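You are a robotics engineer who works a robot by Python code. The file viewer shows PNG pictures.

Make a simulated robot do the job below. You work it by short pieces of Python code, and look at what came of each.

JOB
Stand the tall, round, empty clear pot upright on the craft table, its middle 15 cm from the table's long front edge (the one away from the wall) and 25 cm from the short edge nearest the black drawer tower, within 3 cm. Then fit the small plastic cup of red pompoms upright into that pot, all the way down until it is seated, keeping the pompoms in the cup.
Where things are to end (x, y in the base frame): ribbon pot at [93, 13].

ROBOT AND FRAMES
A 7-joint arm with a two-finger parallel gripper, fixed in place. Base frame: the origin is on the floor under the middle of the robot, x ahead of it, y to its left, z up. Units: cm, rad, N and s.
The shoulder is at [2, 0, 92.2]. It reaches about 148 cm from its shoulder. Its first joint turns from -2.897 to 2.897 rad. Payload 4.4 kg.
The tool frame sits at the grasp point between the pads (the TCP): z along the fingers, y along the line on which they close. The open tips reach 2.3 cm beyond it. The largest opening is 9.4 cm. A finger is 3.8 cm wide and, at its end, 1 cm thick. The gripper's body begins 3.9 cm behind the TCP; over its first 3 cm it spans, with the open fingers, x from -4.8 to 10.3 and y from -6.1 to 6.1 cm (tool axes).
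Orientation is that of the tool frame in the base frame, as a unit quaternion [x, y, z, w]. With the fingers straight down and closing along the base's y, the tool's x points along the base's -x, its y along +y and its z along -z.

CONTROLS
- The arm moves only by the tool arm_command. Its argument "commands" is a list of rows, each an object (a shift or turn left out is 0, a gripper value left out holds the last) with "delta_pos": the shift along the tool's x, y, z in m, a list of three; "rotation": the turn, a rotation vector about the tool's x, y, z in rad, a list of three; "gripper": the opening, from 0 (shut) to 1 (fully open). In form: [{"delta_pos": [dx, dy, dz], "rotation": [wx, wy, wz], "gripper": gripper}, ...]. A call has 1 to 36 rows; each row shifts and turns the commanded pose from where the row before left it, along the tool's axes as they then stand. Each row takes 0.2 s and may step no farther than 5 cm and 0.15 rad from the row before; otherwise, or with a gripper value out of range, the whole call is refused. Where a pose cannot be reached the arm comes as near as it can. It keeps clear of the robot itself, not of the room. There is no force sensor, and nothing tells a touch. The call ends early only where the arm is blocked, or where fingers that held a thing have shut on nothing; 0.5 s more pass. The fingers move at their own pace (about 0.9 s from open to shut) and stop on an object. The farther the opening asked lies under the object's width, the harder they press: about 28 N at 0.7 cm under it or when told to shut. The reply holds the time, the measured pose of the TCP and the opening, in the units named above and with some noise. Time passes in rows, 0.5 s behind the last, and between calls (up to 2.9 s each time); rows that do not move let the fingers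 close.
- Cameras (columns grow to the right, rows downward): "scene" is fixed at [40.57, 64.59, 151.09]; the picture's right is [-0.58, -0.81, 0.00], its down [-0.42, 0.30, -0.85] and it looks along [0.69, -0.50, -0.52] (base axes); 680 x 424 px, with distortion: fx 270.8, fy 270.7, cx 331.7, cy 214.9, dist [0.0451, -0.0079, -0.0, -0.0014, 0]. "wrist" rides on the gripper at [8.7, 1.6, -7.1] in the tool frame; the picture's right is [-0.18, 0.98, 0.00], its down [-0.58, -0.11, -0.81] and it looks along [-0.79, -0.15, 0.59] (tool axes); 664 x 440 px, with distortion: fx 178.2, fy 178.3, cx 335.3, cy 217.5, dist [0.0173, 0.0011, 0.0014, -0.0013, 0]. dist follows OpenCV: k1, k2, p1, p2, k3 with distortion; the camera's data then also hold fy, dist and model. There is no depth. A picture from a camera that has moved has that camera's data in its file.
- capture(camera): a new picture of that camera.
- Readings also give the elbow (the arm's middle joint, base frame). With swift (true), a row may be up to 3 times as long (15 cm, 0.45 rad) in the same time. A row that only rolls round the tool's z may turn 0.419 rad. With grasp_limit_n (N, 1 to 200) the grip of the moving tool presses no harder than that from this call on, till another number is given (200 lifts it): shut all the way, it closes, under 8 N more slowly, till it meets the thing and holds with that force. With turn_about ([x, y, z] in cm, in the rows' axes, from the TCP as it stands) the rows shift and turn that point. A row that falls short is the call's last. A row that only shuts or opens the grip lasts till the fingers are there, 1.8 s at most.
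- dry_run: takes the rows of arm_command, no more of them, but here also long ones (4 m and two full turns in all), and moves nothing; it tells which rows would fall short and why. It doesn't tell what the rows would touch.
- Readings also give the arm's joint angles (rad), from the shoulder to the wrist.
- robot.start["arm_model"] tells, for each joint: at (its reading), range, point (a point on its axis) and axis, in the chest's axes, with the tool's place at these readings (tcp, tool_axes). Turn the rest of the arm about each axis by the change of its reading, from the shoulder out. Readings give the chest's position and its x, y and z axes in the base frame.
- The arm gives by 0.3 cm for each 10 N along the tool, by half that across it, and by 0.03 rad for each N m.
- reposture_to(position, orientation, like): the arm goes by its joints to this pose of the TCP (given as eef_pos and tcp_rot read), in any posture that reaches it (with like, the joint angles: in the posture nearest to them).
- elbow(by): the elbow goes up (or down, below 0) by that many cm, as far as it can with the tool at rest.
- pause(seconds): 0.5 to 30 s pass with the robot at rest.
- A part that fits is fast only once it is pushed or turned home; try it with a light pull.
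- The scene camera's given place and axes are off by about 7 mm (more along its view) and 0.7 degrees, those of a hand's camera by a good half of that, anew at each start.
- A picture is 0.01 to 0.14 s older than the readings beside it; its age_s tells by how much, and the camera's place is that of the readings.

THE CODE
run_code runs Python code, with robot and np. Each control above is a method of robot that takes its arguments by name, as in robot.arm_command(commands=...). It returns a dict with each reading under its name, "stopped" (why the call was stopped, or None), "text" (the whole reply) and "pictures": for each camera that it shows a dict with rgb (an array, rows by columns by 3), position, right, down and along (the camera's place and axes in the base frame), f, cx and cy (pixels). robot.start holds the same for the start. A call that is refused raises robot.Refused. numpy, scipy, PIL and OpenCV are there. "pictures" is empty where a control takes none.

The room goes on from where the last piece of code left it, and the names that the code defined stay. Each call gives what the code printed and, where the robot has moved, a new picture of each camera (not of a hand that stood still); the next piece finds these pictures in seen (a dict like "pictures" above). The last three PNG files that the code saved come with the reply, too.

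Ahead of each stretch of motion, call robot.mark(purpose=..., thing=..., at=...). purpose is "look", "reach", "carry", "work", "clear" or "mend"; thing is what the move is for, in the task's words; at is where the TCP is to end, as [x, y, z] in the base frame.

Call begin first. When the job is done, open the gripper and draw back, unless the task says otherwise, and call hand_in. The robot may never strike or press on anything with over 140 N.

Request:
begin()

```text
The code runs in /workdir/runs/start0.
time_s: 0.0
eef_pos: [74.03, -18.49, 115.88]
tcp_rot: [-0.001, 1.0, 0.0, 0.0]
grip_width: 9.41
joint angles: [0.251, 0.061, 0.227, 1.744, 0.0, 1.108, -0.253]
elbow: [18.11, -4.32, 156.95]
chest position: [-0.02, -0.09, 92.26]
chest axes: [[1.0, 0.0004, 0.0], [-0.0004, 1.0, 0.0], [0.0, 0.0, 1.0]]
at 0 s; pictures: scene, wrist
```

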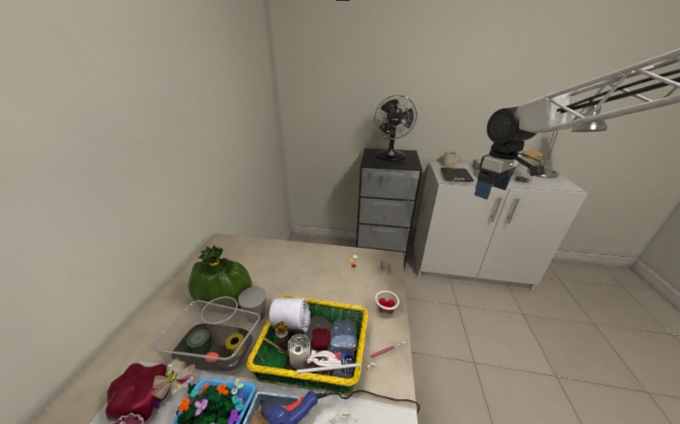

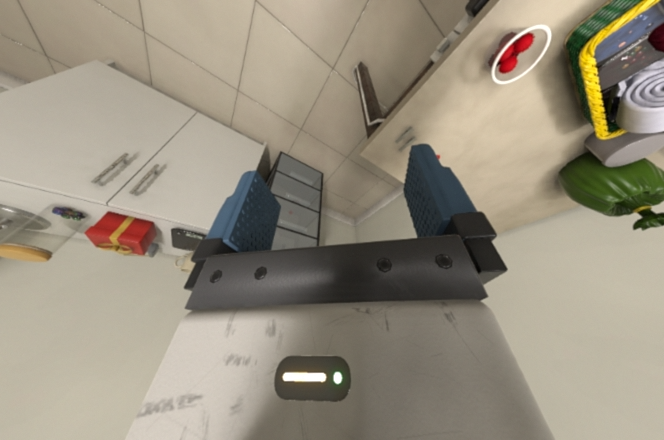

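```python
from PIL import Image
import cv2
print(robot.start.keys())
for k,v in robot.start['pictures'].items():
    print(k,{a:(b if a!='rgb' else b.shape) for a,b in v.items()})
print(robot.start['arm_model'])
print(robot.start['text'])
S=robot.start['pictures']['scene']; W=robot.start['pictures']['wrist']
def crop(p,box,scale,name):
    im=Image.fromarray(np.array(p['rgb']).astype(np.uint8)).crop(box)
    im=im.resize((im.width*scale,im.height*scale),Image.BICUBIC); im.save(name)
crop(S,(130,220,440,424),5,'a.png')
crop(S,(0,0,680,424),2,'b.png')
crop(W,(340,0,664,240),4,'c.png')
```

```text
dict_keys(['stopped', 'text', 'time_s', 'eef_pos', 'tcp_rot', 'grip_width', 'joint angles', 'elbow', 'chest position', 'chest axes', 'pictures', 'arm_model'])
scene {'position': array([ 40.57,  64.59, 151.09]), 'right': array([-0.5832, -0.8123,  0.    ]), 'down': array([-0.4215,  0.3026, -0.8549]), 'along': array([ 0.6944, -0.4986, -0.5188]), 'f': 270.8, 'cx': 331.7, 'cy': 214.9, 'fy': 270.7, 'dist': array([ 0.0451, -0.0079, -0.    , -0.0014,  0.    ]), 'model': 'radial', 'age_s': 0.044, 'rgb': (424, 680, 3)}
wrist {'position': array([ 65.33, -17.03, 123.05]), 'right': array([1.831e-01, 9.831e-01, 5.000e-04]), 'down': array([ 0.5815, -0.1088,  0.8062]), 'along': array([ 0.7927, -0.1474, -0.5916]), 'f': 178.2, 'cx': 335.3, 'cy': 217.5, 'fy': 178.3, 'dist': array([ 0.0173,  0.0011,  0.0014, -0.0013,  0.    ]), 'model': 'radial', 'age_s': 0.045, 'rgb': (440, 664, 3)}
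{'at': [0.2522, 0.06126, 0.22759, 1.74376, 0.0, 1.10898, -0.25255], 'range': [[-2.86234, 2.86234], [-1.46608, 2.05949], [-0.45379, 1.65806], [0.03491, 2.56563], [-2.86234, 2.86234], [-2.00713, 2.00713], [-3.00197, 3.00197]], 'point': [[2.0, 0.0, -22.19], [2.0, 0.0, 0.0], [4.01, -0.52, 33.74], [17.88, -4.09, 64.74], [37.3, -9.09, 60.22], [74.08, -18.57, 41.31], [74.08, -18.57, 34.31]], 'axis': [[0.0, 0.0, -1.0], [0.2495, 0.9684, 0.0], [0.2495, 0.9684, 0.0], [0.2495, 0.9684, 0.0], [0.8669, -0.2233, -0.4457], [0.2495, 0.9684, -0.0001], [-0.0001, 0.0, -1.0]], 'slides': [False, False, False, False, False, False, False], 'tcp': [74.08, -18.57, 23.61], 'tool_axes': [[-1.0, -0.0005, 0.0001], [-0.0005, 1.0, 0.0], [-0.0001, 0.0, -1.0]]}
time_s: 0.0
eef_pos: [74.03, -18.49, 115.88]
tcp_rot: [-0.001, 1.0, 0.0, 0.0]
grip_width: 9.41
joint angles: [0.251, 0.061, 0.227, 1.744, 0.0, 1.108, -0.253]
elbow: [18.11, -4.32, 156.95]
chest position: [-0.02, -0.09, 92.26]
chest axes: [[1.0, 0.0004, 0.0], [-0.0004, 1.0, 0.0], [0.0, 0.0, 1.0]]
at 0 s; pictures: a.png, b.png, c.png
```

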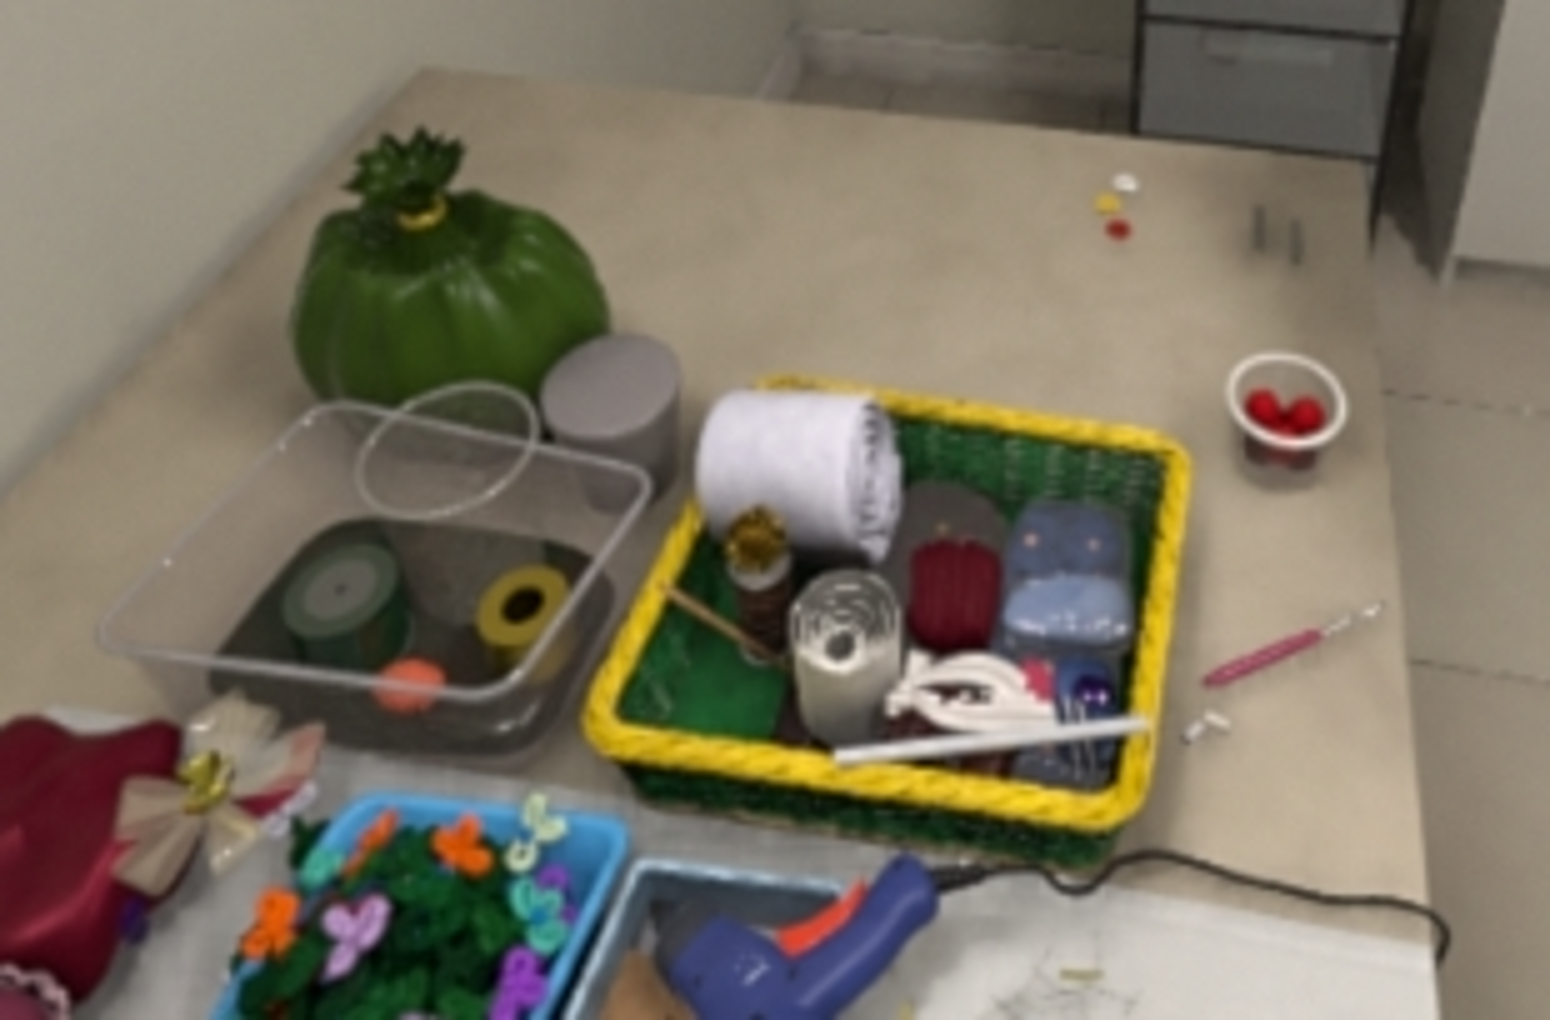

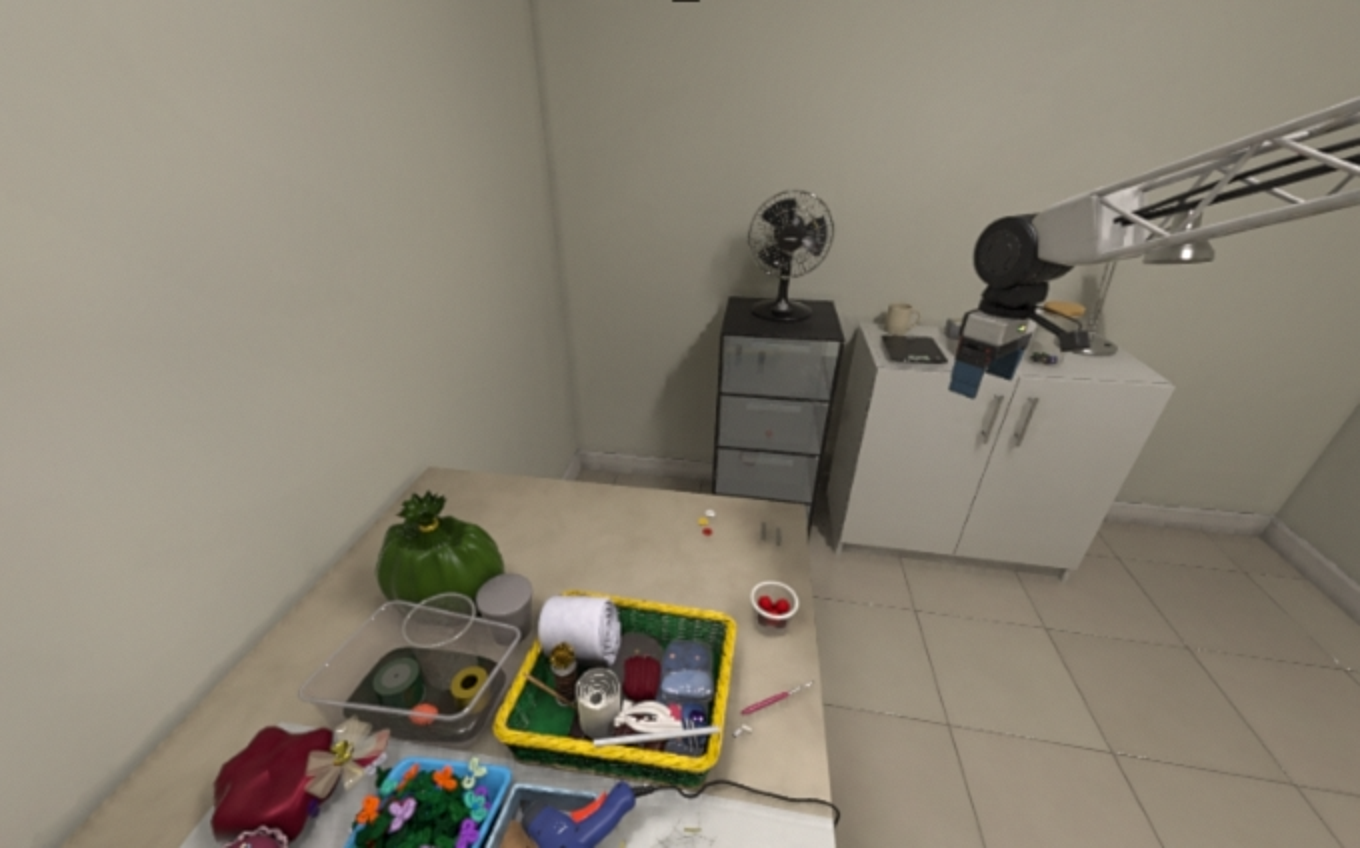

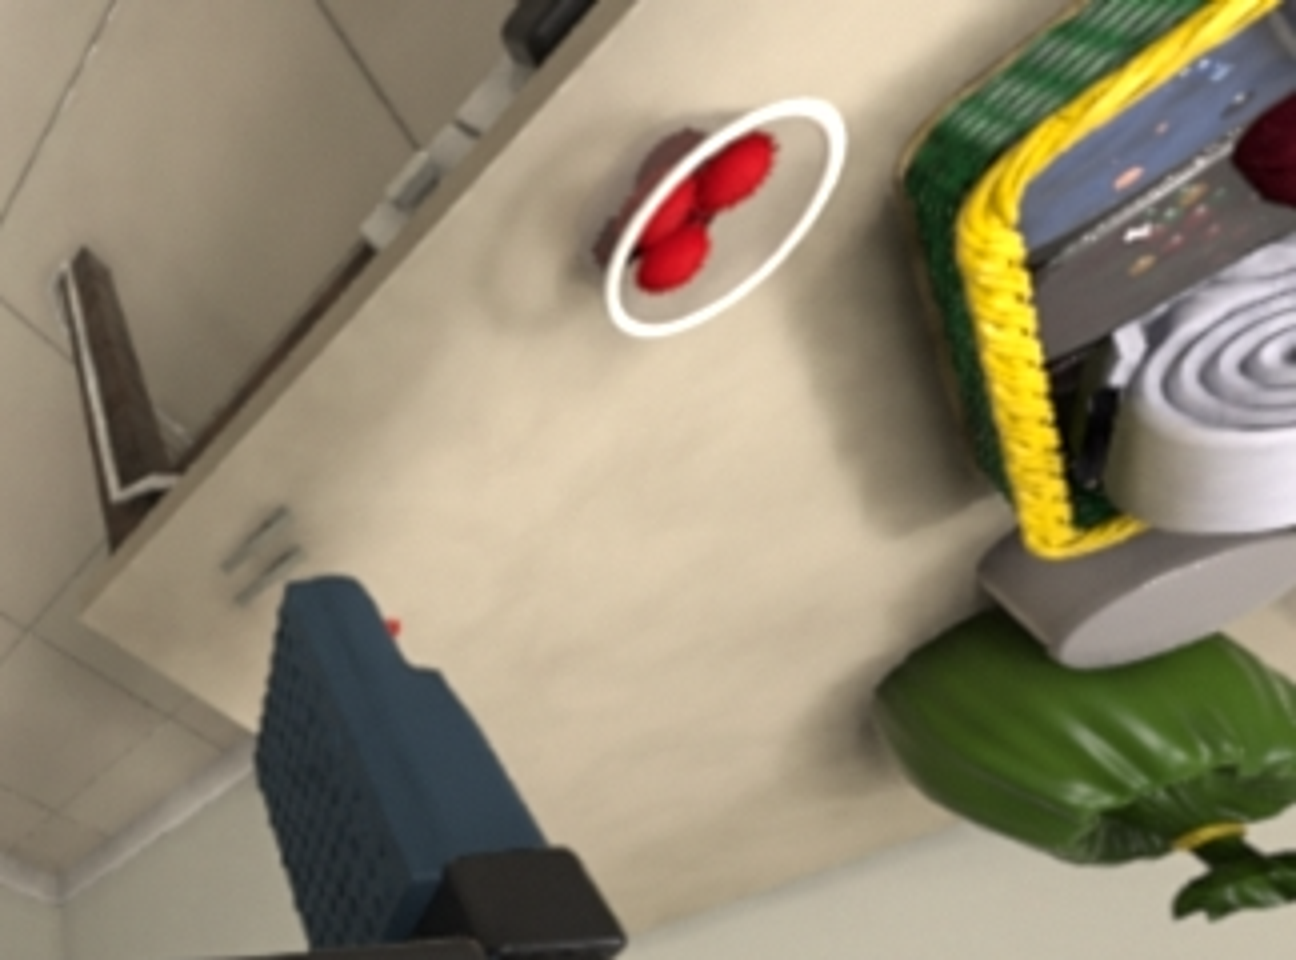

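```python
from scipy.spatial.transform import Rotation as Rot
from scipy.optimize import least_squares
def Kd(p):
    return np.array([[p['f'],0,p['cx']],[0,p.get('fy',p['f']),p['cy']],[0,0,1.]]),np.array(p['dist'],float)
def Rc(p): return np.array([p['right'],p['down'],p['along']],float)
def ray(p,uv):
    K,d=Kd(p); uv=np.atleast_2d(np.array(uv,float))
    n=cv2.undistortPointsIter(uv.reshape(-1,1,2),K,d,None,None,(3,100,1e-9)).reshape(-1,2)
    r=np.c_[n,np.ones(len(n))]@Rc(p)
    return r/np.linalg.norm(r,axis=1,keepdims=True)
def onz(p,uv,z):
    r=ray(p,uv); o=np.array(p['position'])
    return o+r*((z-o[2])/r[:,2:3])
def proj(p,X):
    X=np.atleast_2d(np.array(X,float)); K,d=Kd(p)
    c=(X-np.array(p['position']))@Rc(p).T
    return cv2.projectPoints(c,np.zeros(3),np.zeros(3),K,d)[0].reshape(-1,2)
def tri(obs):
    A=np.zeros((3,3));b=np.zeros(3)
    for p,uv in obs:
        r=ray(p,uv)[0]; M=np.eye(3)-np.outer(r,r); A+=M; b+=M@np.array(p['position'])
    X=np.linalg.solve(A,b)
    e=[np.linalg.norm(np.cross(X-np.array(p['position']),ray(p,uv)[0])) for p,uv in obs]
    return X.round(2),np.round(e,2)
def avg(cam,n=8):
    ps=[robot.capture(camera=cam)['pictures'][cam] for i in range(n)]
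    p=dict(ps[-1]); p['rgb']=np.mean([np.array(q['rgb'],float) for q in ps],0)
    for k in ['position','right','down','along']: p[k]=np.mean([q[k] for q in ps],0)
    return p
def crop(p,box,scale,name,gain=1,pts=None,gamma=1):
    a=np.clip(np.array(p['rgb'],float)*gain,0,255); a=(255*(a/255)**gamma).astype(np.uint8)
    im=Image.fromarray(a).crop(box)
    im=np.array(im.resize((im.width*scale,im.height*scale),Image.BICUBIC))
    if pts is not None:
        for u,v in pts:
            cv2.circle(im,(int(round((u-box[0]+.5)*scale-.5)),int(round((v-box[1]+.5)*scale-.5))),1,(255,0,255),-1)
    Image.fromarray(im).save(name)
S0=avg('scene',12); W0=avg('wrist',8)
crop(S0,(150,270,280,380),10,'a.png')
crop(S0,(340,240,430,330),12,'b.png')
crop(W0,(470,10,570,100),12,'c.png')
f=lambda x,y,b,s:(b[0]+(x+.5)/s-.5,b[1]+(y+.5)/s-.5)
print('corner',tri([(S,f(1365,160,(130,220),5)),(W,f(82,618,(340,0),4))]))
print('cup rim',tri([(S,f(1286,400,(130,220),5)),(W,f(728,217,(340,0),4))]))
print('stick',tri([(S,f(1298,242,(130,220),5)),(W,f(256,540,(340,0),4))]))
print('stick',tri([(S,f(1260,228,(130,220),5)),(W,f(270,577,(340,0),4))]))
print('red',tri([(S,f(1118,229,(130,220),5)),(W,f(391,628,(340,0),4))]))
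print('tie',tri([(S,f(420,215,(130,220),5)),(W,f(1210,835,(340,0),4))]))
print('grey',tri([(S,f(610,385,(130,220),5)),(W,f(1190,590,(340,0),4))]))
```

```text
corner (array([ 98.6 , -15.5 ,  75.26]), array([0.02, 0.02]))
cup rim (array([80.29, 13.64, 80.79]), array([0.14, 0.14]))
stick (array([94.75, -3.18, 75.09]), array([0.05, 0.05]))
stick (array([97.78, -1.85, 75.1 ]), array([0.08, 0.08]))
red (array([104.18,   7.92,  75.18]), array([0.13, 0.13]))
tie (array([118.13,  56.1 ,  91.66]), array([0.04, 0.04]))
grey (array([104.81,  49.73,  83.02]), array([0.52, 0.52]))
at 0 s; pictures: a.png, b.png, c.png
```

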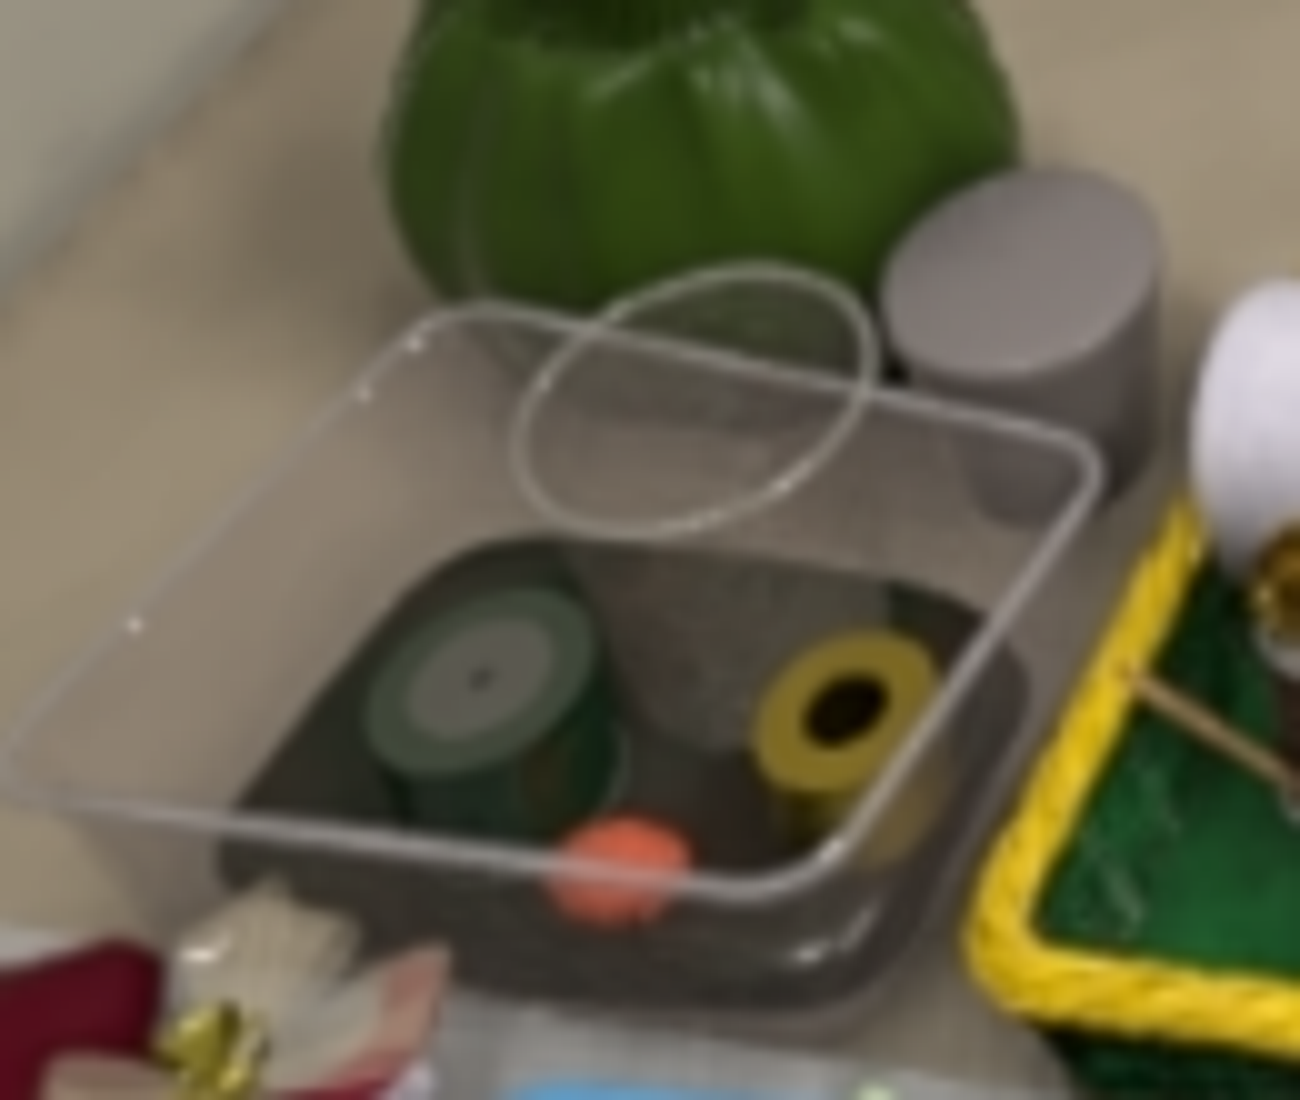

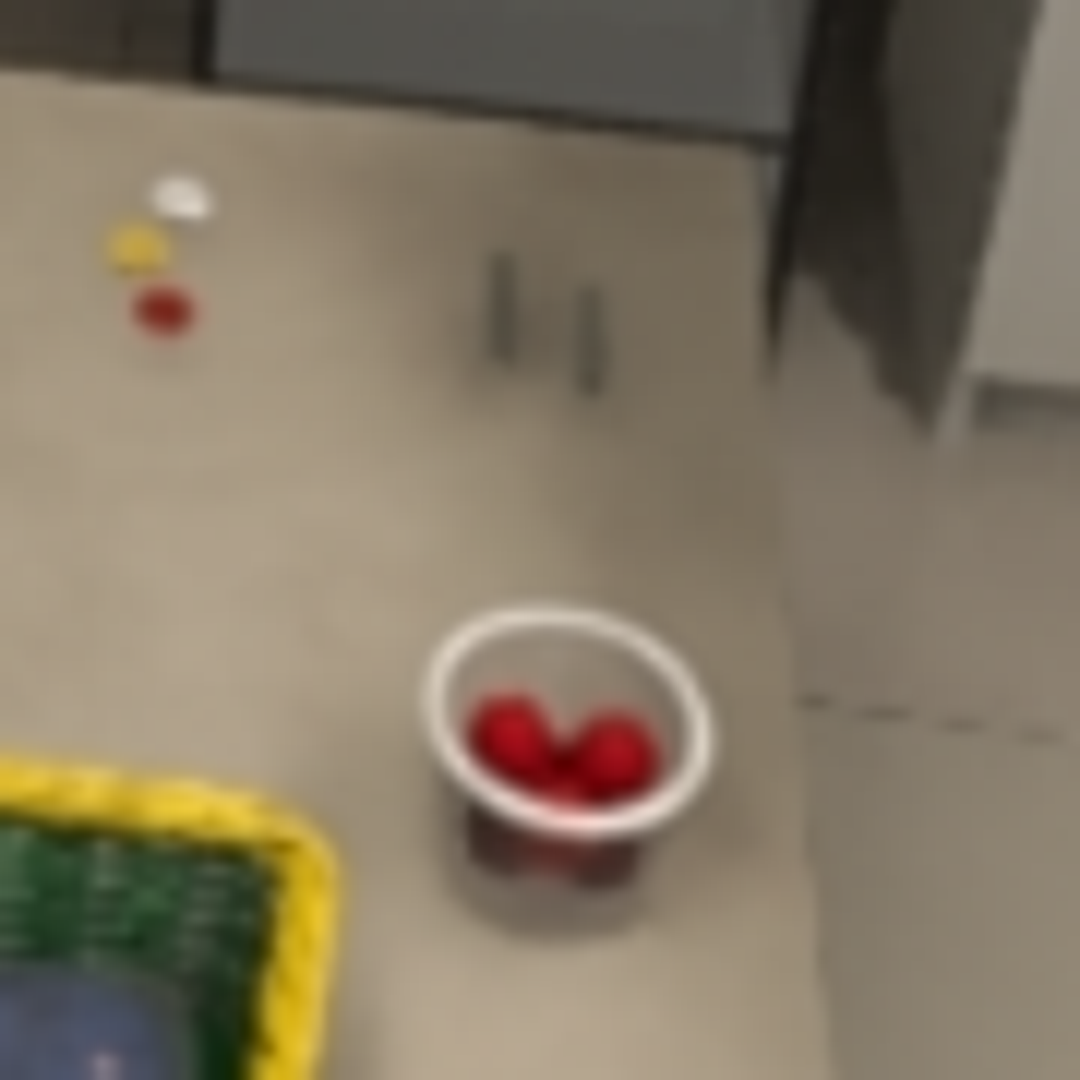

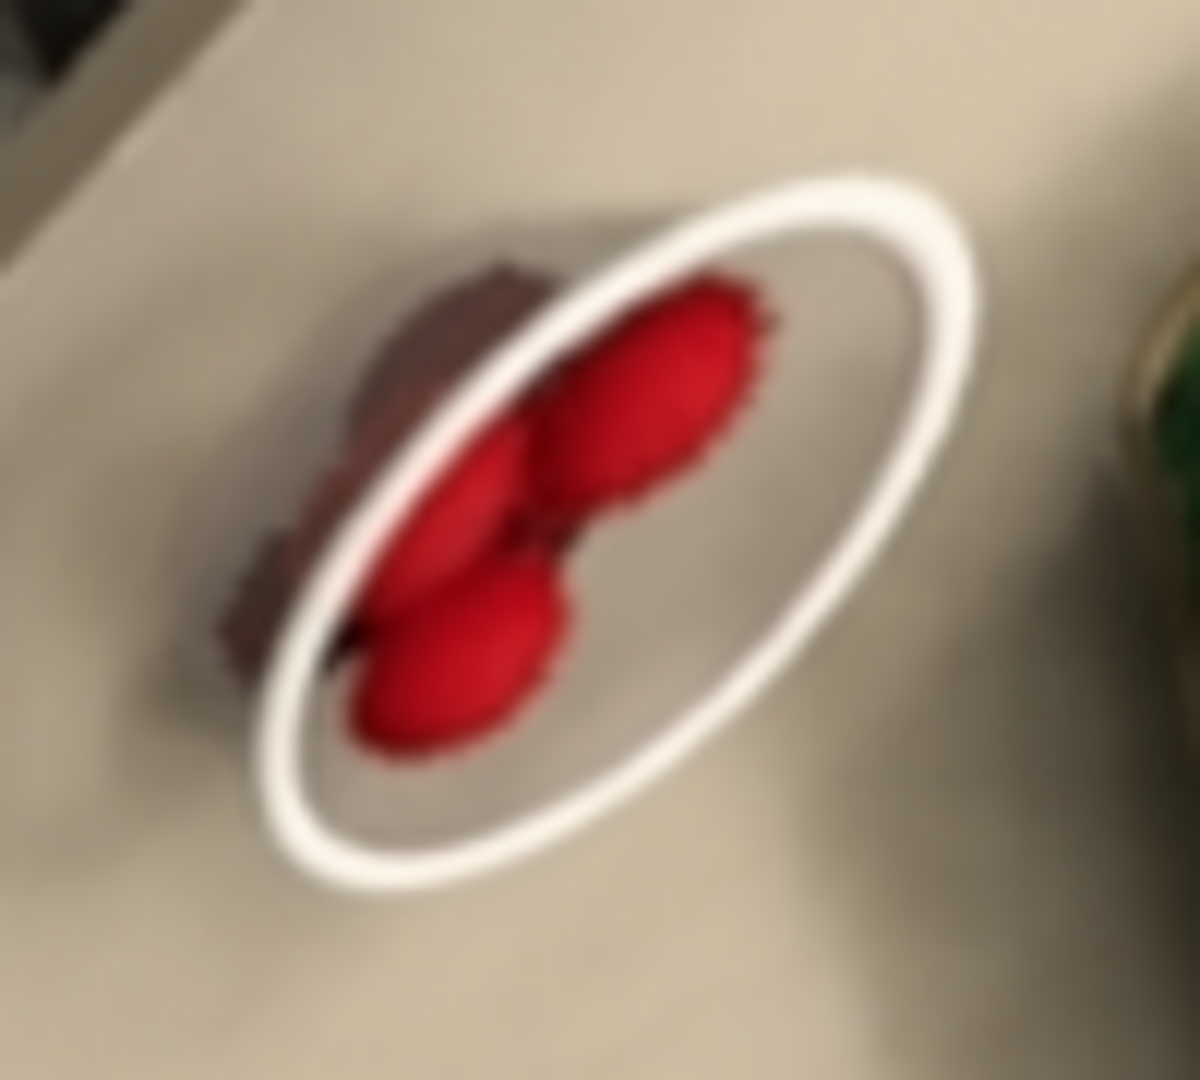

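```python
from scipy.ndimage import map_coordinates, gaussian_filter
def circ(c,r,n=60):
    t=np.linspace(0,2*np.pi,n,endpoint=False)
    return np.c_[c[0]+r*np.cos(t),c[1]+r*np.sin(t),np.full(n,c[2])]
def fitc(P):
    A=np.c_[2*P[:,:2],np.ones(len(P))]; s=np.linalg.lstsq(A,(P[:,:2]**2).sum(1),rcond=None)[0]
    r=np.sqrt(s[2]+s[0]**2+s[1]**2); return s[:2].round(2),round(r,2),round(np.std(np.linalg.norm(P[:,:2]-s[:2],axis=1)),3)
pr=[f(x,y,(150,270),10) for x,y in [(765,268),(830,285),(870,350),(850,420),(785,485),(710,518),(635,532),(560,515),(520,450),(545,382),(600,325),(680,283)]]
for z in [84,86,88,90,92]: print(z,fitc(onz(S0,pr,z)))
cs=[f(x,y,(340,240),12) for x,y in [(545,617),(620,630),(680,680),(703,745),(670,802),(590,823),(510,805),(450,755),(434,695),(465,640)]]
cw=[f(x,y,(470,10),12) for x,y in [(850,200),(925,228),(950,310),(915,450),(820,600),(700,722),(550,825),(400,872),(310,845),(280,750),(320,600),(430,440),(570,320),(720,235)]]
for z in [80,80.5,81,81.5]: print(z,fitc(onz(S0,cs,z)),fitc(onz(W0,cw,z)))
# table edges
c0=onz(S0,f(755,150,(340,240),12),75)[0]
e1=onz(S0,[f(1440,1000,(130,220),5),f(830,1060,(340,240),12)],75); e2=onz(S0,[f(420,68,(130,220),5),f(0,68,(340,240),12)],75)
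print(c0,e1,e2)
u=(e1[0]-c0);u/=np.linalg.norm(u); v=(e2[0]-c0);v/=np.linalg.norm(v); print(u,v,u@v, c0+25*u+15*v)
cW=onz(W0,f(82,618,(340,0),4),75)[0]; eW=onz(W0,[f(640,0,(340,0),4),f(250,730,(340,0),4)],75); print(cW,eW)
u=(eW[0]-cW);u/=np.linalg.norm(u); v=(eW[1]-cW);v/=np.linalg.norm(v); print(u,v,u@v, cW+25*u+15*v)
print('tub floor',onz(S0,[f(x,y,(150,270),10) for x,y in [(520,535),(890,580),(1030,690),(820,1010),(220,830)]],75.3))
for z in [83,85,87]:print('tub rim',onz(S0,[f(x,y,(150,270),10) for x,y in [(450,305),(1120,440),(790,900),(-20,785)]],z))
print('pot foot',onz(S0,[f(x,y,(150,270),10) for x,y in [(640,700),(700,745),(750,745)]],75.4))
crop(S0,(180,285,260,365),14,'a.png',gain=2.2)
```

```text
84 (array([105.69,  59.36]), np.float64(4.83), np.float64(0.049))
86 (array([103.75,  59.51]), np.float64(4.69), np.float64(0.047))
88 (array([101.8 ,  59.67]), np.float64(4.54), np.float64(0.046))
90 (array([99.86, 59.83]), np.float64(4.4), np.float64(0.044))
92 (array([97.92, 59.98]), np.float64(4.25), np.float64(0.043))
80 (array([81.  , 12.93]), np.float64(3.67), np.float64(0.04)) (array([80.81, 13.93]), np.float64(3.7), np.float64(0.047))
80.5 (array([80.71, 13.3 ]), np.float64(3.64), np.float64(0.039)) (array([80.63, 13.57]), np.float64(3.66), np.float64(0.046))
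81 (array([80.43, 13.66]), np.float64(3.62), np.float64(0.039)) (array([80.45, 13.21]), np.float64(3.62), np.float64(0.046))
81.5 (array([80.14, 14.02]), np.float64(3.59), np.float64(0.039)) (array([80.27, 12.85]), np.float64(3.57), np.float64(0.045))
[ 98.59074798 -15.46947937  75.        ] [[53.96254863 29.67923323 75.        ]
 [71.61702279 12.01498962 75.        ]] [[161.82329821  47.73016263  75.        ]
 [118.62579833   4.128013    75.        ]]
[-0.70299527  0.71119453  0.        ] [0.70729081 0.70692271 0.        ] 0.005537475096729372 [91.62522843 12.91422447 75.        ]
[ 98.80693322 -15.48505144  75.        ] [[ 73.71736744   9.67316411  75.        ]
 [113.03817811  -1.52242439  75.        ]]
[-0.70614006  0.70807219  0.        ] [0.71381136 0.70033802 0.        ] -0.008160922966368743 [91.86060227 12.72182351 75.        ]
tub floor [[111.88372328  64.91180612  75.3       ]
 [103.21310994  55.98059837  75.3       ]
 [ 96.92508865  53.85119286  75.3       ]
 [ 91.14446747  62.02682474  75.3       ]
 [106.58796043  74.19741884  75.3       ]]
tub rim [[114.81843993  64.55835868  83.        ]
 [ 97.48949908  49.69114961  83.        ]
 [ 89.20992393  62.02341181  83.        ]
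 [105.00546627  77.9891429   83.        ]]
tub rim [[112.63754876  64.55928807  85.        ]
 [ 95.81760896  50.12877188  85.        ]
 [ 87.78122886  62.09879992  85.        ]
 [103.11281048  77.59557136  85.        ]]
tub rim [[110.45665758  64.56021747  87.        ]
 [ 94.14571884  50.56639416  87.        ]
 [ 86.35253378  62.17418803  87.        ]
 [101.2201547   77.20199983  87.        ]]
pot foot [[103.53431765  63.4376885   75.4       ]
 [100.96229954  62.41350104  75.4       ]
 [100.07830888  61.22448592  75.4       ]]
at 0 s; pictures: a.png
```

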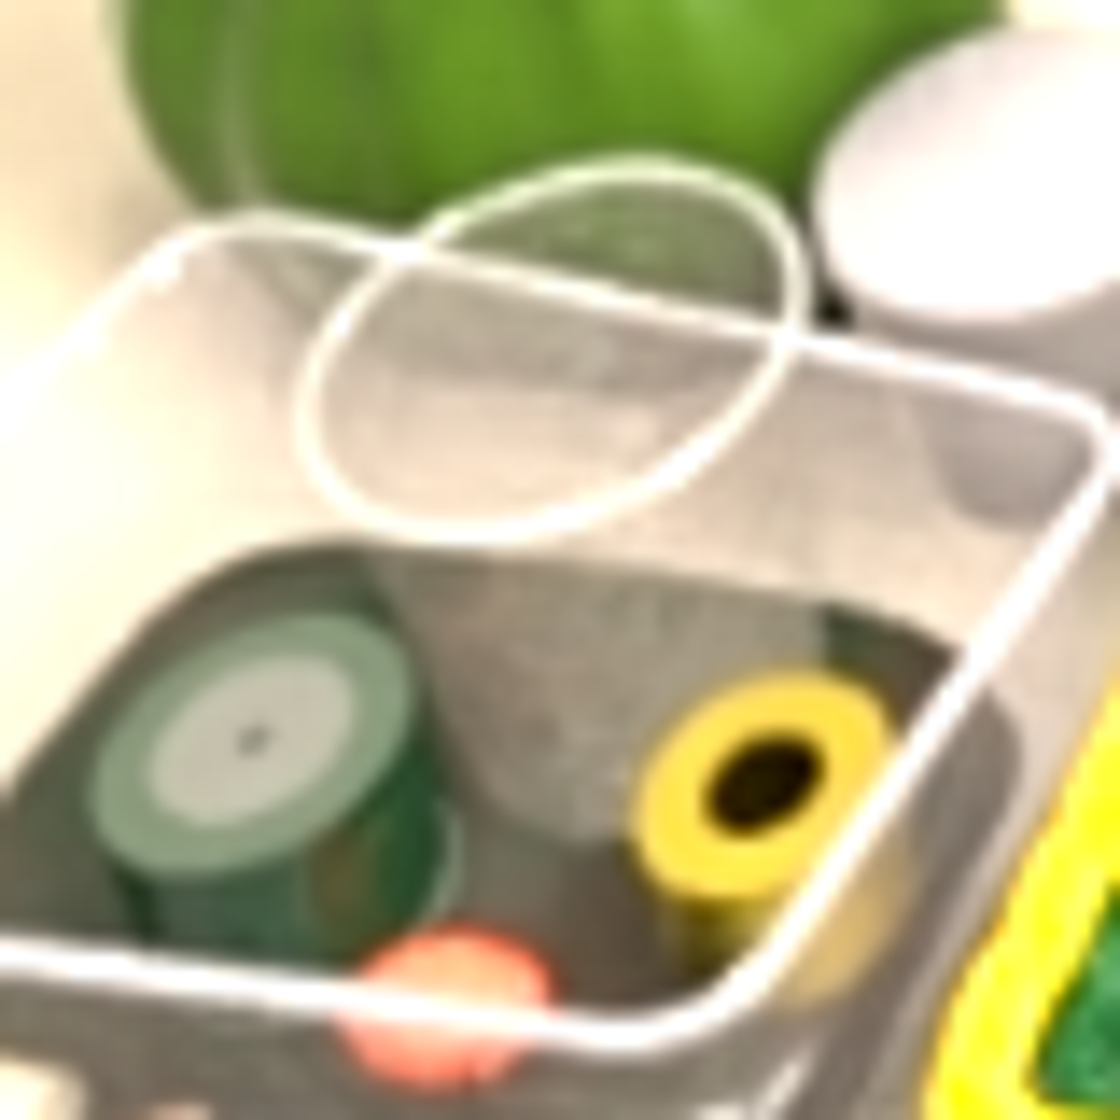

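```python
from scipy.spatial import ConvexHull
sil=np.array([f(x,y,(180,285),14) for x,y in [(365,560),(410,645),(465,755),(505,808),(570,840),(625,838),(825,605),(826,660)]])
def sd(poly,pts):
    h=poly[ConvexHull(poly).vertices].astype(np.float32)
    return np.array([cv2.pointPolygonTest(h.reshape(-1,1,2),(float(a),float(b)),True) for a,b in pts])
for zf in [75.3,76,77]:
    def res(x):
        c,r,_=fitc2(onz(S0,pr,x[0]))
        P=np.r_[circ([*c,x[0]],r-0.05,120),circ([*c,zf],x[1],120)]
        return sd(proj(S0,P),sil)
    def fitc2(P):
        A=np.c_[2*P[:,:2],np.ones(len(P))]; s=np.linalg.lstsq(A,(P[:,:2]**2).sum(1),rcond=None)[0]
        r=np.sqrt(s[2]+s[0]**2+s[1]**2); return s[:2],r,0
    s=least_squares(res,[87,3.6],diff_step=1e-3); print(zf,s.x,s.fun.round(2),fitc(onz(S0,pr,s.x[0])))
crop(S0,(455,120,555,210),12,'a.png',gain=1.8)
crop(W0,(170,120,520,330),4,'b.png',gain=1.5)
# top-down ortho map
def ortho(p,z,x0,x1,y0,y1,s=12):
    xs=np.arange(x0,x1,1/s); ys=np.arange(y1,y0,-1/s); X,Y=np.meshgrid(xs,ys)
    uv=proj(p,np.c_[X.ravel(),Y.ravel(),np.full(X.size,z)]).reshape(*X.shape,2).astype(np.float32)
    im=cv2.remap(np.clip(p['rgb'],0,255).astype(np.uint8),uv[...,0],uv[...,1],cv2.INTER_CUBIC)
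    for x in range(int(np.ceil(x0/10)*10),int(x1),10):
        cv2.line(im,(int((x-x0)*s),0),(int((x-x0)*s),im.shape[0]),(0,255,255),1); cv2.putText(im,str(x),(int((x-x0)*s)+2,14),0,.5,(0,255,255),1)
    for y in range(int(np.ceil(y0/10)*10),int(y1),10):
        cv2.line(im,(0,int((y1-y)*s)),(im.shape[1],int((y1-y)*s)),(0,255,255),1); cv2.putText(im,str(y),(2,int((y1-y)*s)-2),0,.5,(0,255,255),1)
    return im
Image.fromarray(ortho(S0,75,50,165,-20,100,9)).save('c.png')
```

```text
75.3 [86.31259731  3.76743523] [-0.68 -0.57 -0.64 -0.18 -0.25 -0.05  0.98  0.9 ] (array([103.44,  59.54]), np.float64(4.66), np.float64(0.047))
76 [86.91090767  3.73265263] [-0.68 -0.57 -0.64 -0.18 -0.25 -0.05  0.98  0.9 ] (array([102.86,  59.59]), np.float64(4.62), np.float64(0.046))
77 [87.75665189  3.68677446] [-0.68 -0.57 -0.63 -0.17 -0.26 -0.07  0.98  0.9 ] (array([102.04,  59.65]), np.float64(4.56), np.float64(0.046))
at 0 s; pictures: a.png, b.png, c.png
```

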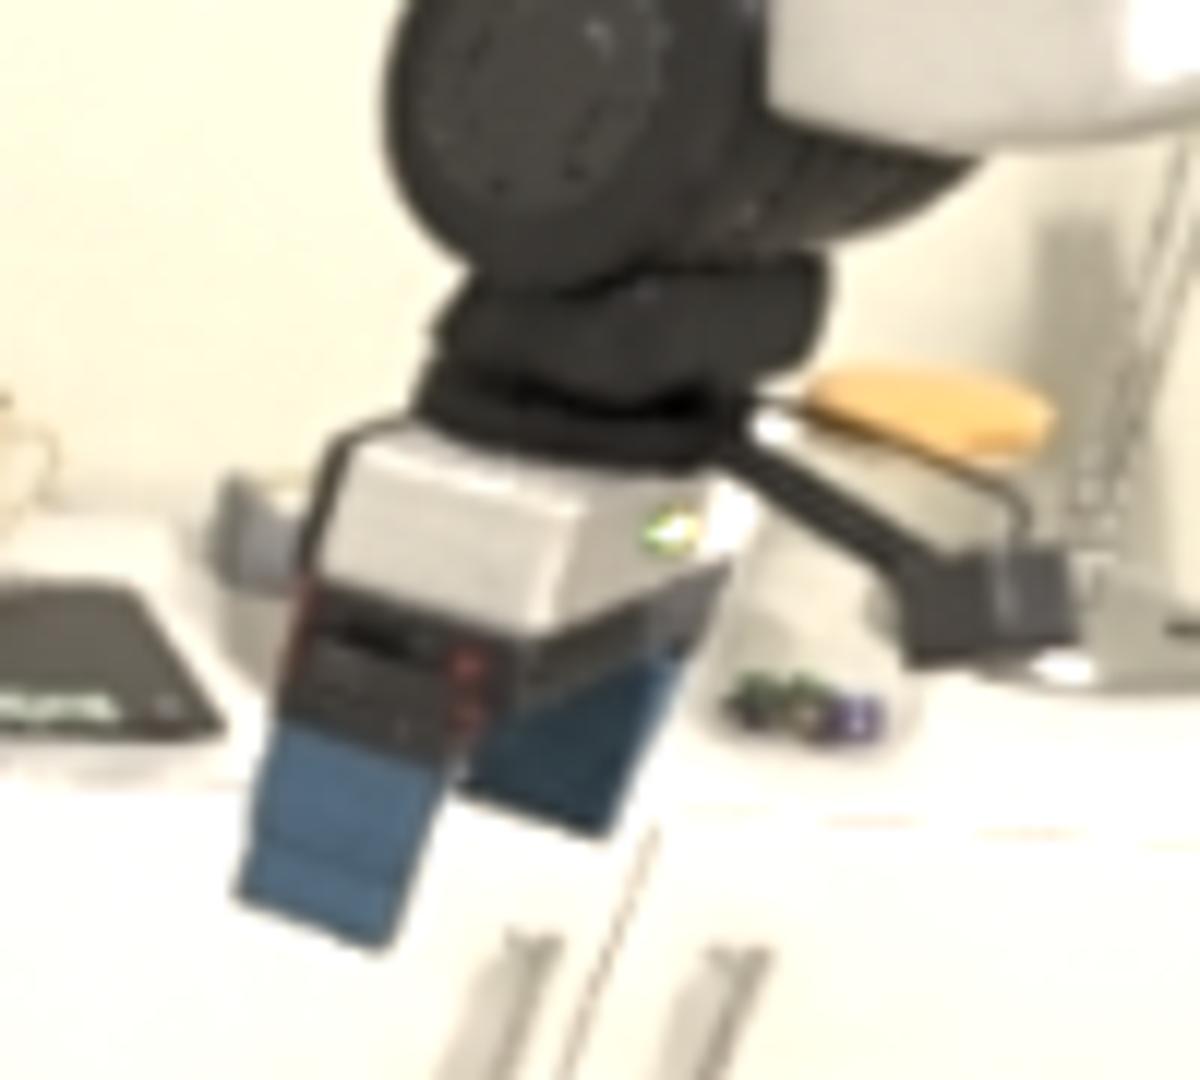

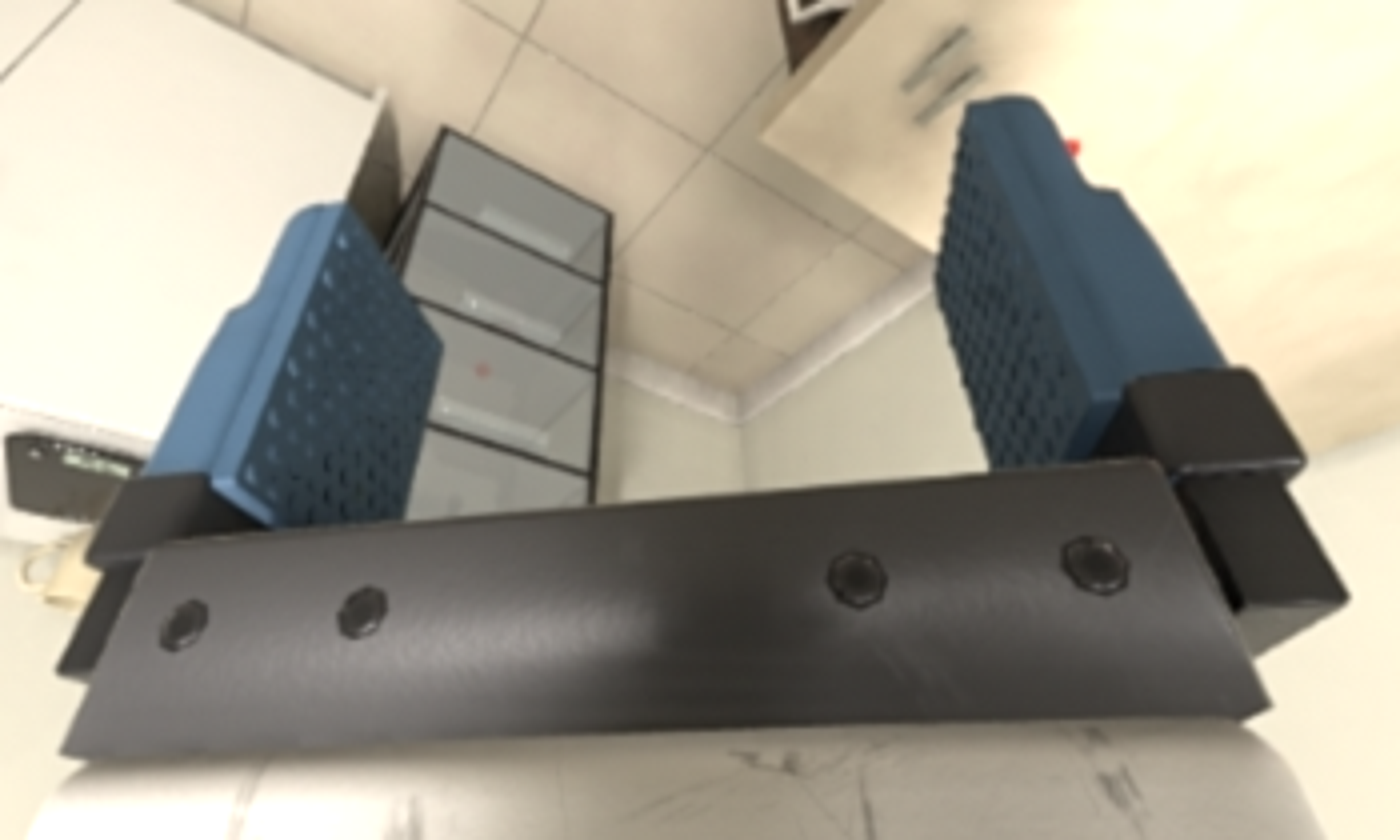

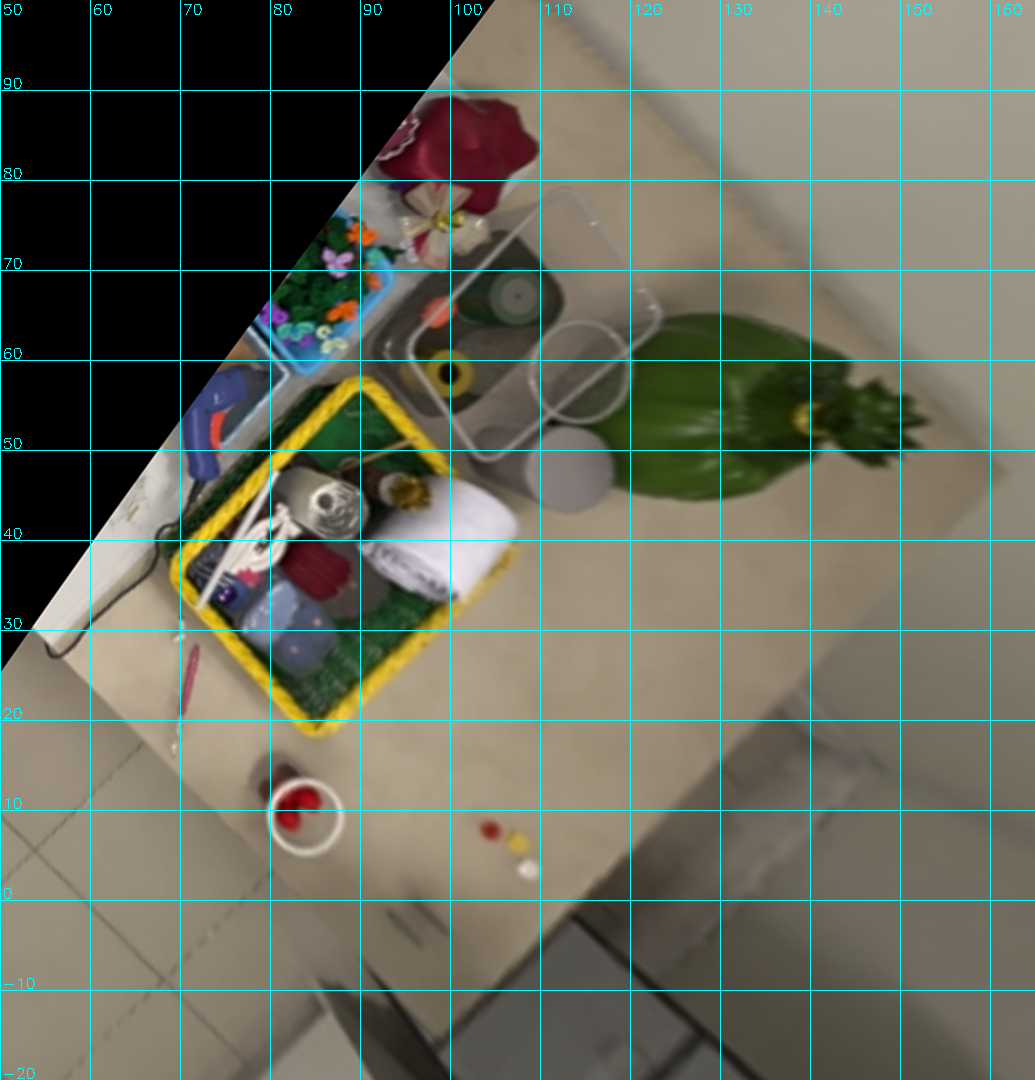

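```python
from scipy.interpolate import CubicSpline, PchipInterpolator
from scipy.spatial.transform import Slerp
R0=Rot.from_quat([0,1,0,0])
def ori(yaw=0,tx=0,ty=0): return Rot.from_euler('z',yaw,degrees=True)*Rot.from_euler('xy',[tx,ty],degrees=True)*R0
st={'p':np.array(robot.start['eef_pos'],float),'R':Rot.from_quat(robot.start['tcp_rot']),'g':1.0}
def meas(n=6):
    rs=[robot.capture(camera='wrist') for i in range(n)]
    return np.mean([r['eef_pos'] for r in rs],0),Rot.from_quat([r['tcp_rot'] for r in rs]).mean(),np.mean([r['grip_width'] for r in rs])
print(robot.capture(camera='wrist')['text'])
def bez(P,n=400):
    from scipy.interpolate import BSpline
    P=np.array(P,float); k=min(3,len(P)-1)
    t=np.r_[np.zeros(k),np.linspace(0,1,len(P)-k+1),np.ones(k)]
    return BSpline(t,P,k)(np.linspace(0,1,n))
def plan(ctrl,R1=None,g=None,vmax=4.5,acc=1.2,dec=None,rr=(0,1),gr=(0,1)):
    C=bez([st['p']]+list(ctrl)); s=np.r_[0,np.cumsum(np.linalg.norm(np.diff(C,axis=0),axis=1))]; L=s[-1]
    dec=dec or acc; R1=st['R'] if R1 is None else R1
    sm=(s[1:]+s[:-1])/2; v=np.minimum(vmax,np.minimum(np.sqrt(2*acc*sm),np.sqrt(2*dec*(L-sm))))+1e-9
    t=np.r_[0,np.cumsum(np.diff(s)/v)]; n=max(2,int(np.ceil(t[-1])))
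    si=np.interp(np.linspace(0,t[-1],n+1),t,s)
    P=np.c_[[np.interp(si,s,C[:,k]) for k in range(3)]].T
    sl=Slerp([0,1],Rot.concatenate([st['R'],R1])); fr=lambda a:np.clip((si/L-a[0])/(a[1]-a[0]),0,1)
    Rs=sl(fr(rr)); rows=[]
    for i in range(n):
        row={'delta_pos':(Rs[i].inv().apply(P[i+1]-P[i])/100).tolist(),'rotation':(Rs[i].inv()*Rs[i+1]).as_rotvec().tolist()}
        if g is not None: row['gripper']=float(st['g']+(g-st['g'])*fr(gr)[i+1])
        rows.append(row)
    return rows,P,R1,g
def go(pl,**kw):
    rows,P,R1,g=pl
    r=robot.arm_command(commands=rows,**kw)
    st['p']=P[-1].copy(); st['R']=R1
    if g is not None: st['g']=g
    print(r['text']); print('stopped',r['stopped'],'aim',st['p'].round(2),'rows',len(rows))
    return r
# finger outline in tool frame (near face x=+1.9)
Rt=st['R']; o=Rt.inv().apply(W0['position']-st['p'])
for nm,pts in [('R',[(968,103),(1030,98),(1050,120),(1088,183),(1118,192),(1228,366),(1090,402),(1252,370),(1305,462)]),('L',[(345,204),(300,210),(280,235),(250,303),(228,313),(145,472),(212,482)])]:
    r=Rt.inv().apply(ray(W0,[f(x,y,(170,120),4) for x,y in pts])); print(nm,(o+r*((1.9-o[0])/r[:,:1])).round(2))
for a,b in [((510,735),(650,395)),((510,735),(460,655)),((615,755),(460,655)),((615,755),(430,515)),((565,810),(650,395))]:
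    print(tri([(S0,f(*a,(340,240),12)),(W0,f(*b,(470,10),12))]))
Rg=ori(0,-4.4); print(Rg.as_matrix().round(3))
pl=plan([(90,25,114),(103.3,62,108),(103.3,65,98)],Rg,0.42,vmax=4.8)
print(pl[1].round(1)); print(robot.dry_run(commands=pl[0])['text'])
```

```text
taken
R [[ 1.9   4.84  2.61]
 [ 1.9   5.67  2.48]
 [ 1.9   5.77  1.9 ]
 [ 1.9   5.81  0.49]
 [ 1.9   6.08  0.24]
 [ 1.9   6.13 -2.57]
 [ 1.9   4.73 -2.84]
 [ 1.9   6.32 -2.65]
 [ 1.9   6.28 -3.73]]
L [[ 1.9  -5.29  2.61]
 [ 1.9  -6.13  2.64]
 [ 1.9  -6.3   2.04]
 [ 1.9  -6.27  0.48]
 [ 1.9  -6.58  0.33]
 [ 1.9  -6.65 -2.45]
 [ 1.9  -5.58 -2.72]]
(array([80.3 , 14.48, 79.48]), array([1.28, 1.28]))
(array([82.17, 13.68, 78.53]), array([0.1, 0.1]))
(array([80.57, 12.44, 79.71]), array([0.99, 0.99]))
(array([79.97, 11.99, 78.83]), array([0.04, 0.04]))
(array([79.32, 14.46, 78.76]), array([0.1, 0.1]))
[[-1.     0.     0.   ]
 [ 0.     0.997 -0.077]
 [-0.    -0.077 -0.997]]
[[ 74.  -18.5 115.9]
 [ 74.3 -17.6 115.8]
 [ 75.  -15.7 115.8]
 [ 76.2 -12.7 115.6]
 [ 77.7  -8.5 115.4]
 [ 79.3  -4.1 115.1]
 [ 80.9   0.4 114.8]
 [ 82.6   4.9 114.4]
 [ 84.2   9.3 114. ]
 [ 85.8  13.8 113.6]
 [ 87.4  18.3 113.1]
 [ 89.   22.7 112.5]
 [ 90.6  27.2 111.9]
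 [ 92.2  31.6 111.2]
 [ 93.8  36.1 110.4]
 [ 95.4  40.5 109.6]
 [ 96.9  44.9 108.6]
 [ 98.4  49.3 107.4]
 [ 99.9  53.6 106. ]
 [101.3  57.8 104.3]
 [102.4  61.4 102.2]
 [103.1  63.7 100.3]
 [103.3  64.7  98.7]
 [103.3  65.   98. ]]
every row is in reach
at 0 s; pictures: scene, wrist
```

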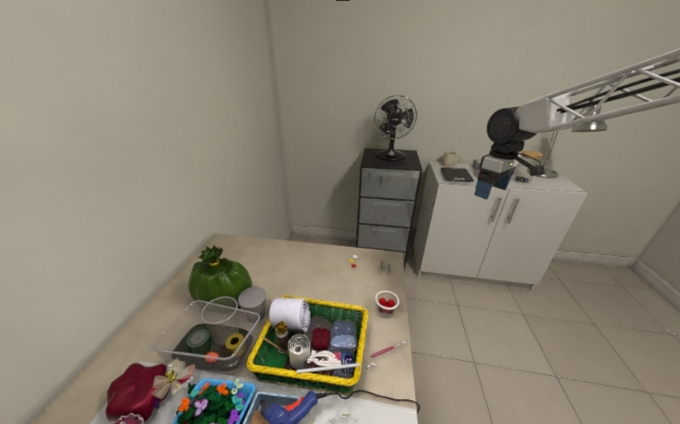

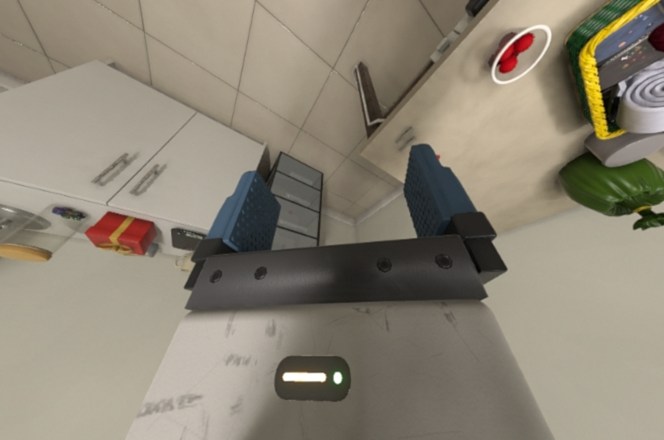

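```python
robot.mark(purpose='reach',thing='tall round clear pot',at=[103.3,64.0,86.0])
r1=go(pl)
S1=avg('scene',8); W1=avg('wrist',8)
crop(W1,(120,0,520,260),4,'a.png',gain=1.3)
crop(S1,(130,200,300,380),6,'b.png',gain=1.3)
```

```text
time_s: 5.1
eef_pos: [103.48, 64.9, 97.91]
tcp_rot: [0.003, 0.999, -0.037, -0.001]
grip_width: 4.11
joint angles: [-0.578, 0.96, 0.079, 0.756, -0.061, 1.393, 0.595]
elbow: [51.44, 32.64, 124.5]
joints allow a turn about the tool's z of: [2.269, -3.491]
chest position: [-0.02, -0.09, 92.26]
chest axes: [[1.0, 0.0002, 0.0], [-0.0002, 1.0, 0.0], [0.0, 0.0, 1.0]]
stopped None aim [103.3  65.   98. ] rows 23
at 5 s; pictures: scene, wrist, a.png, b.png
```

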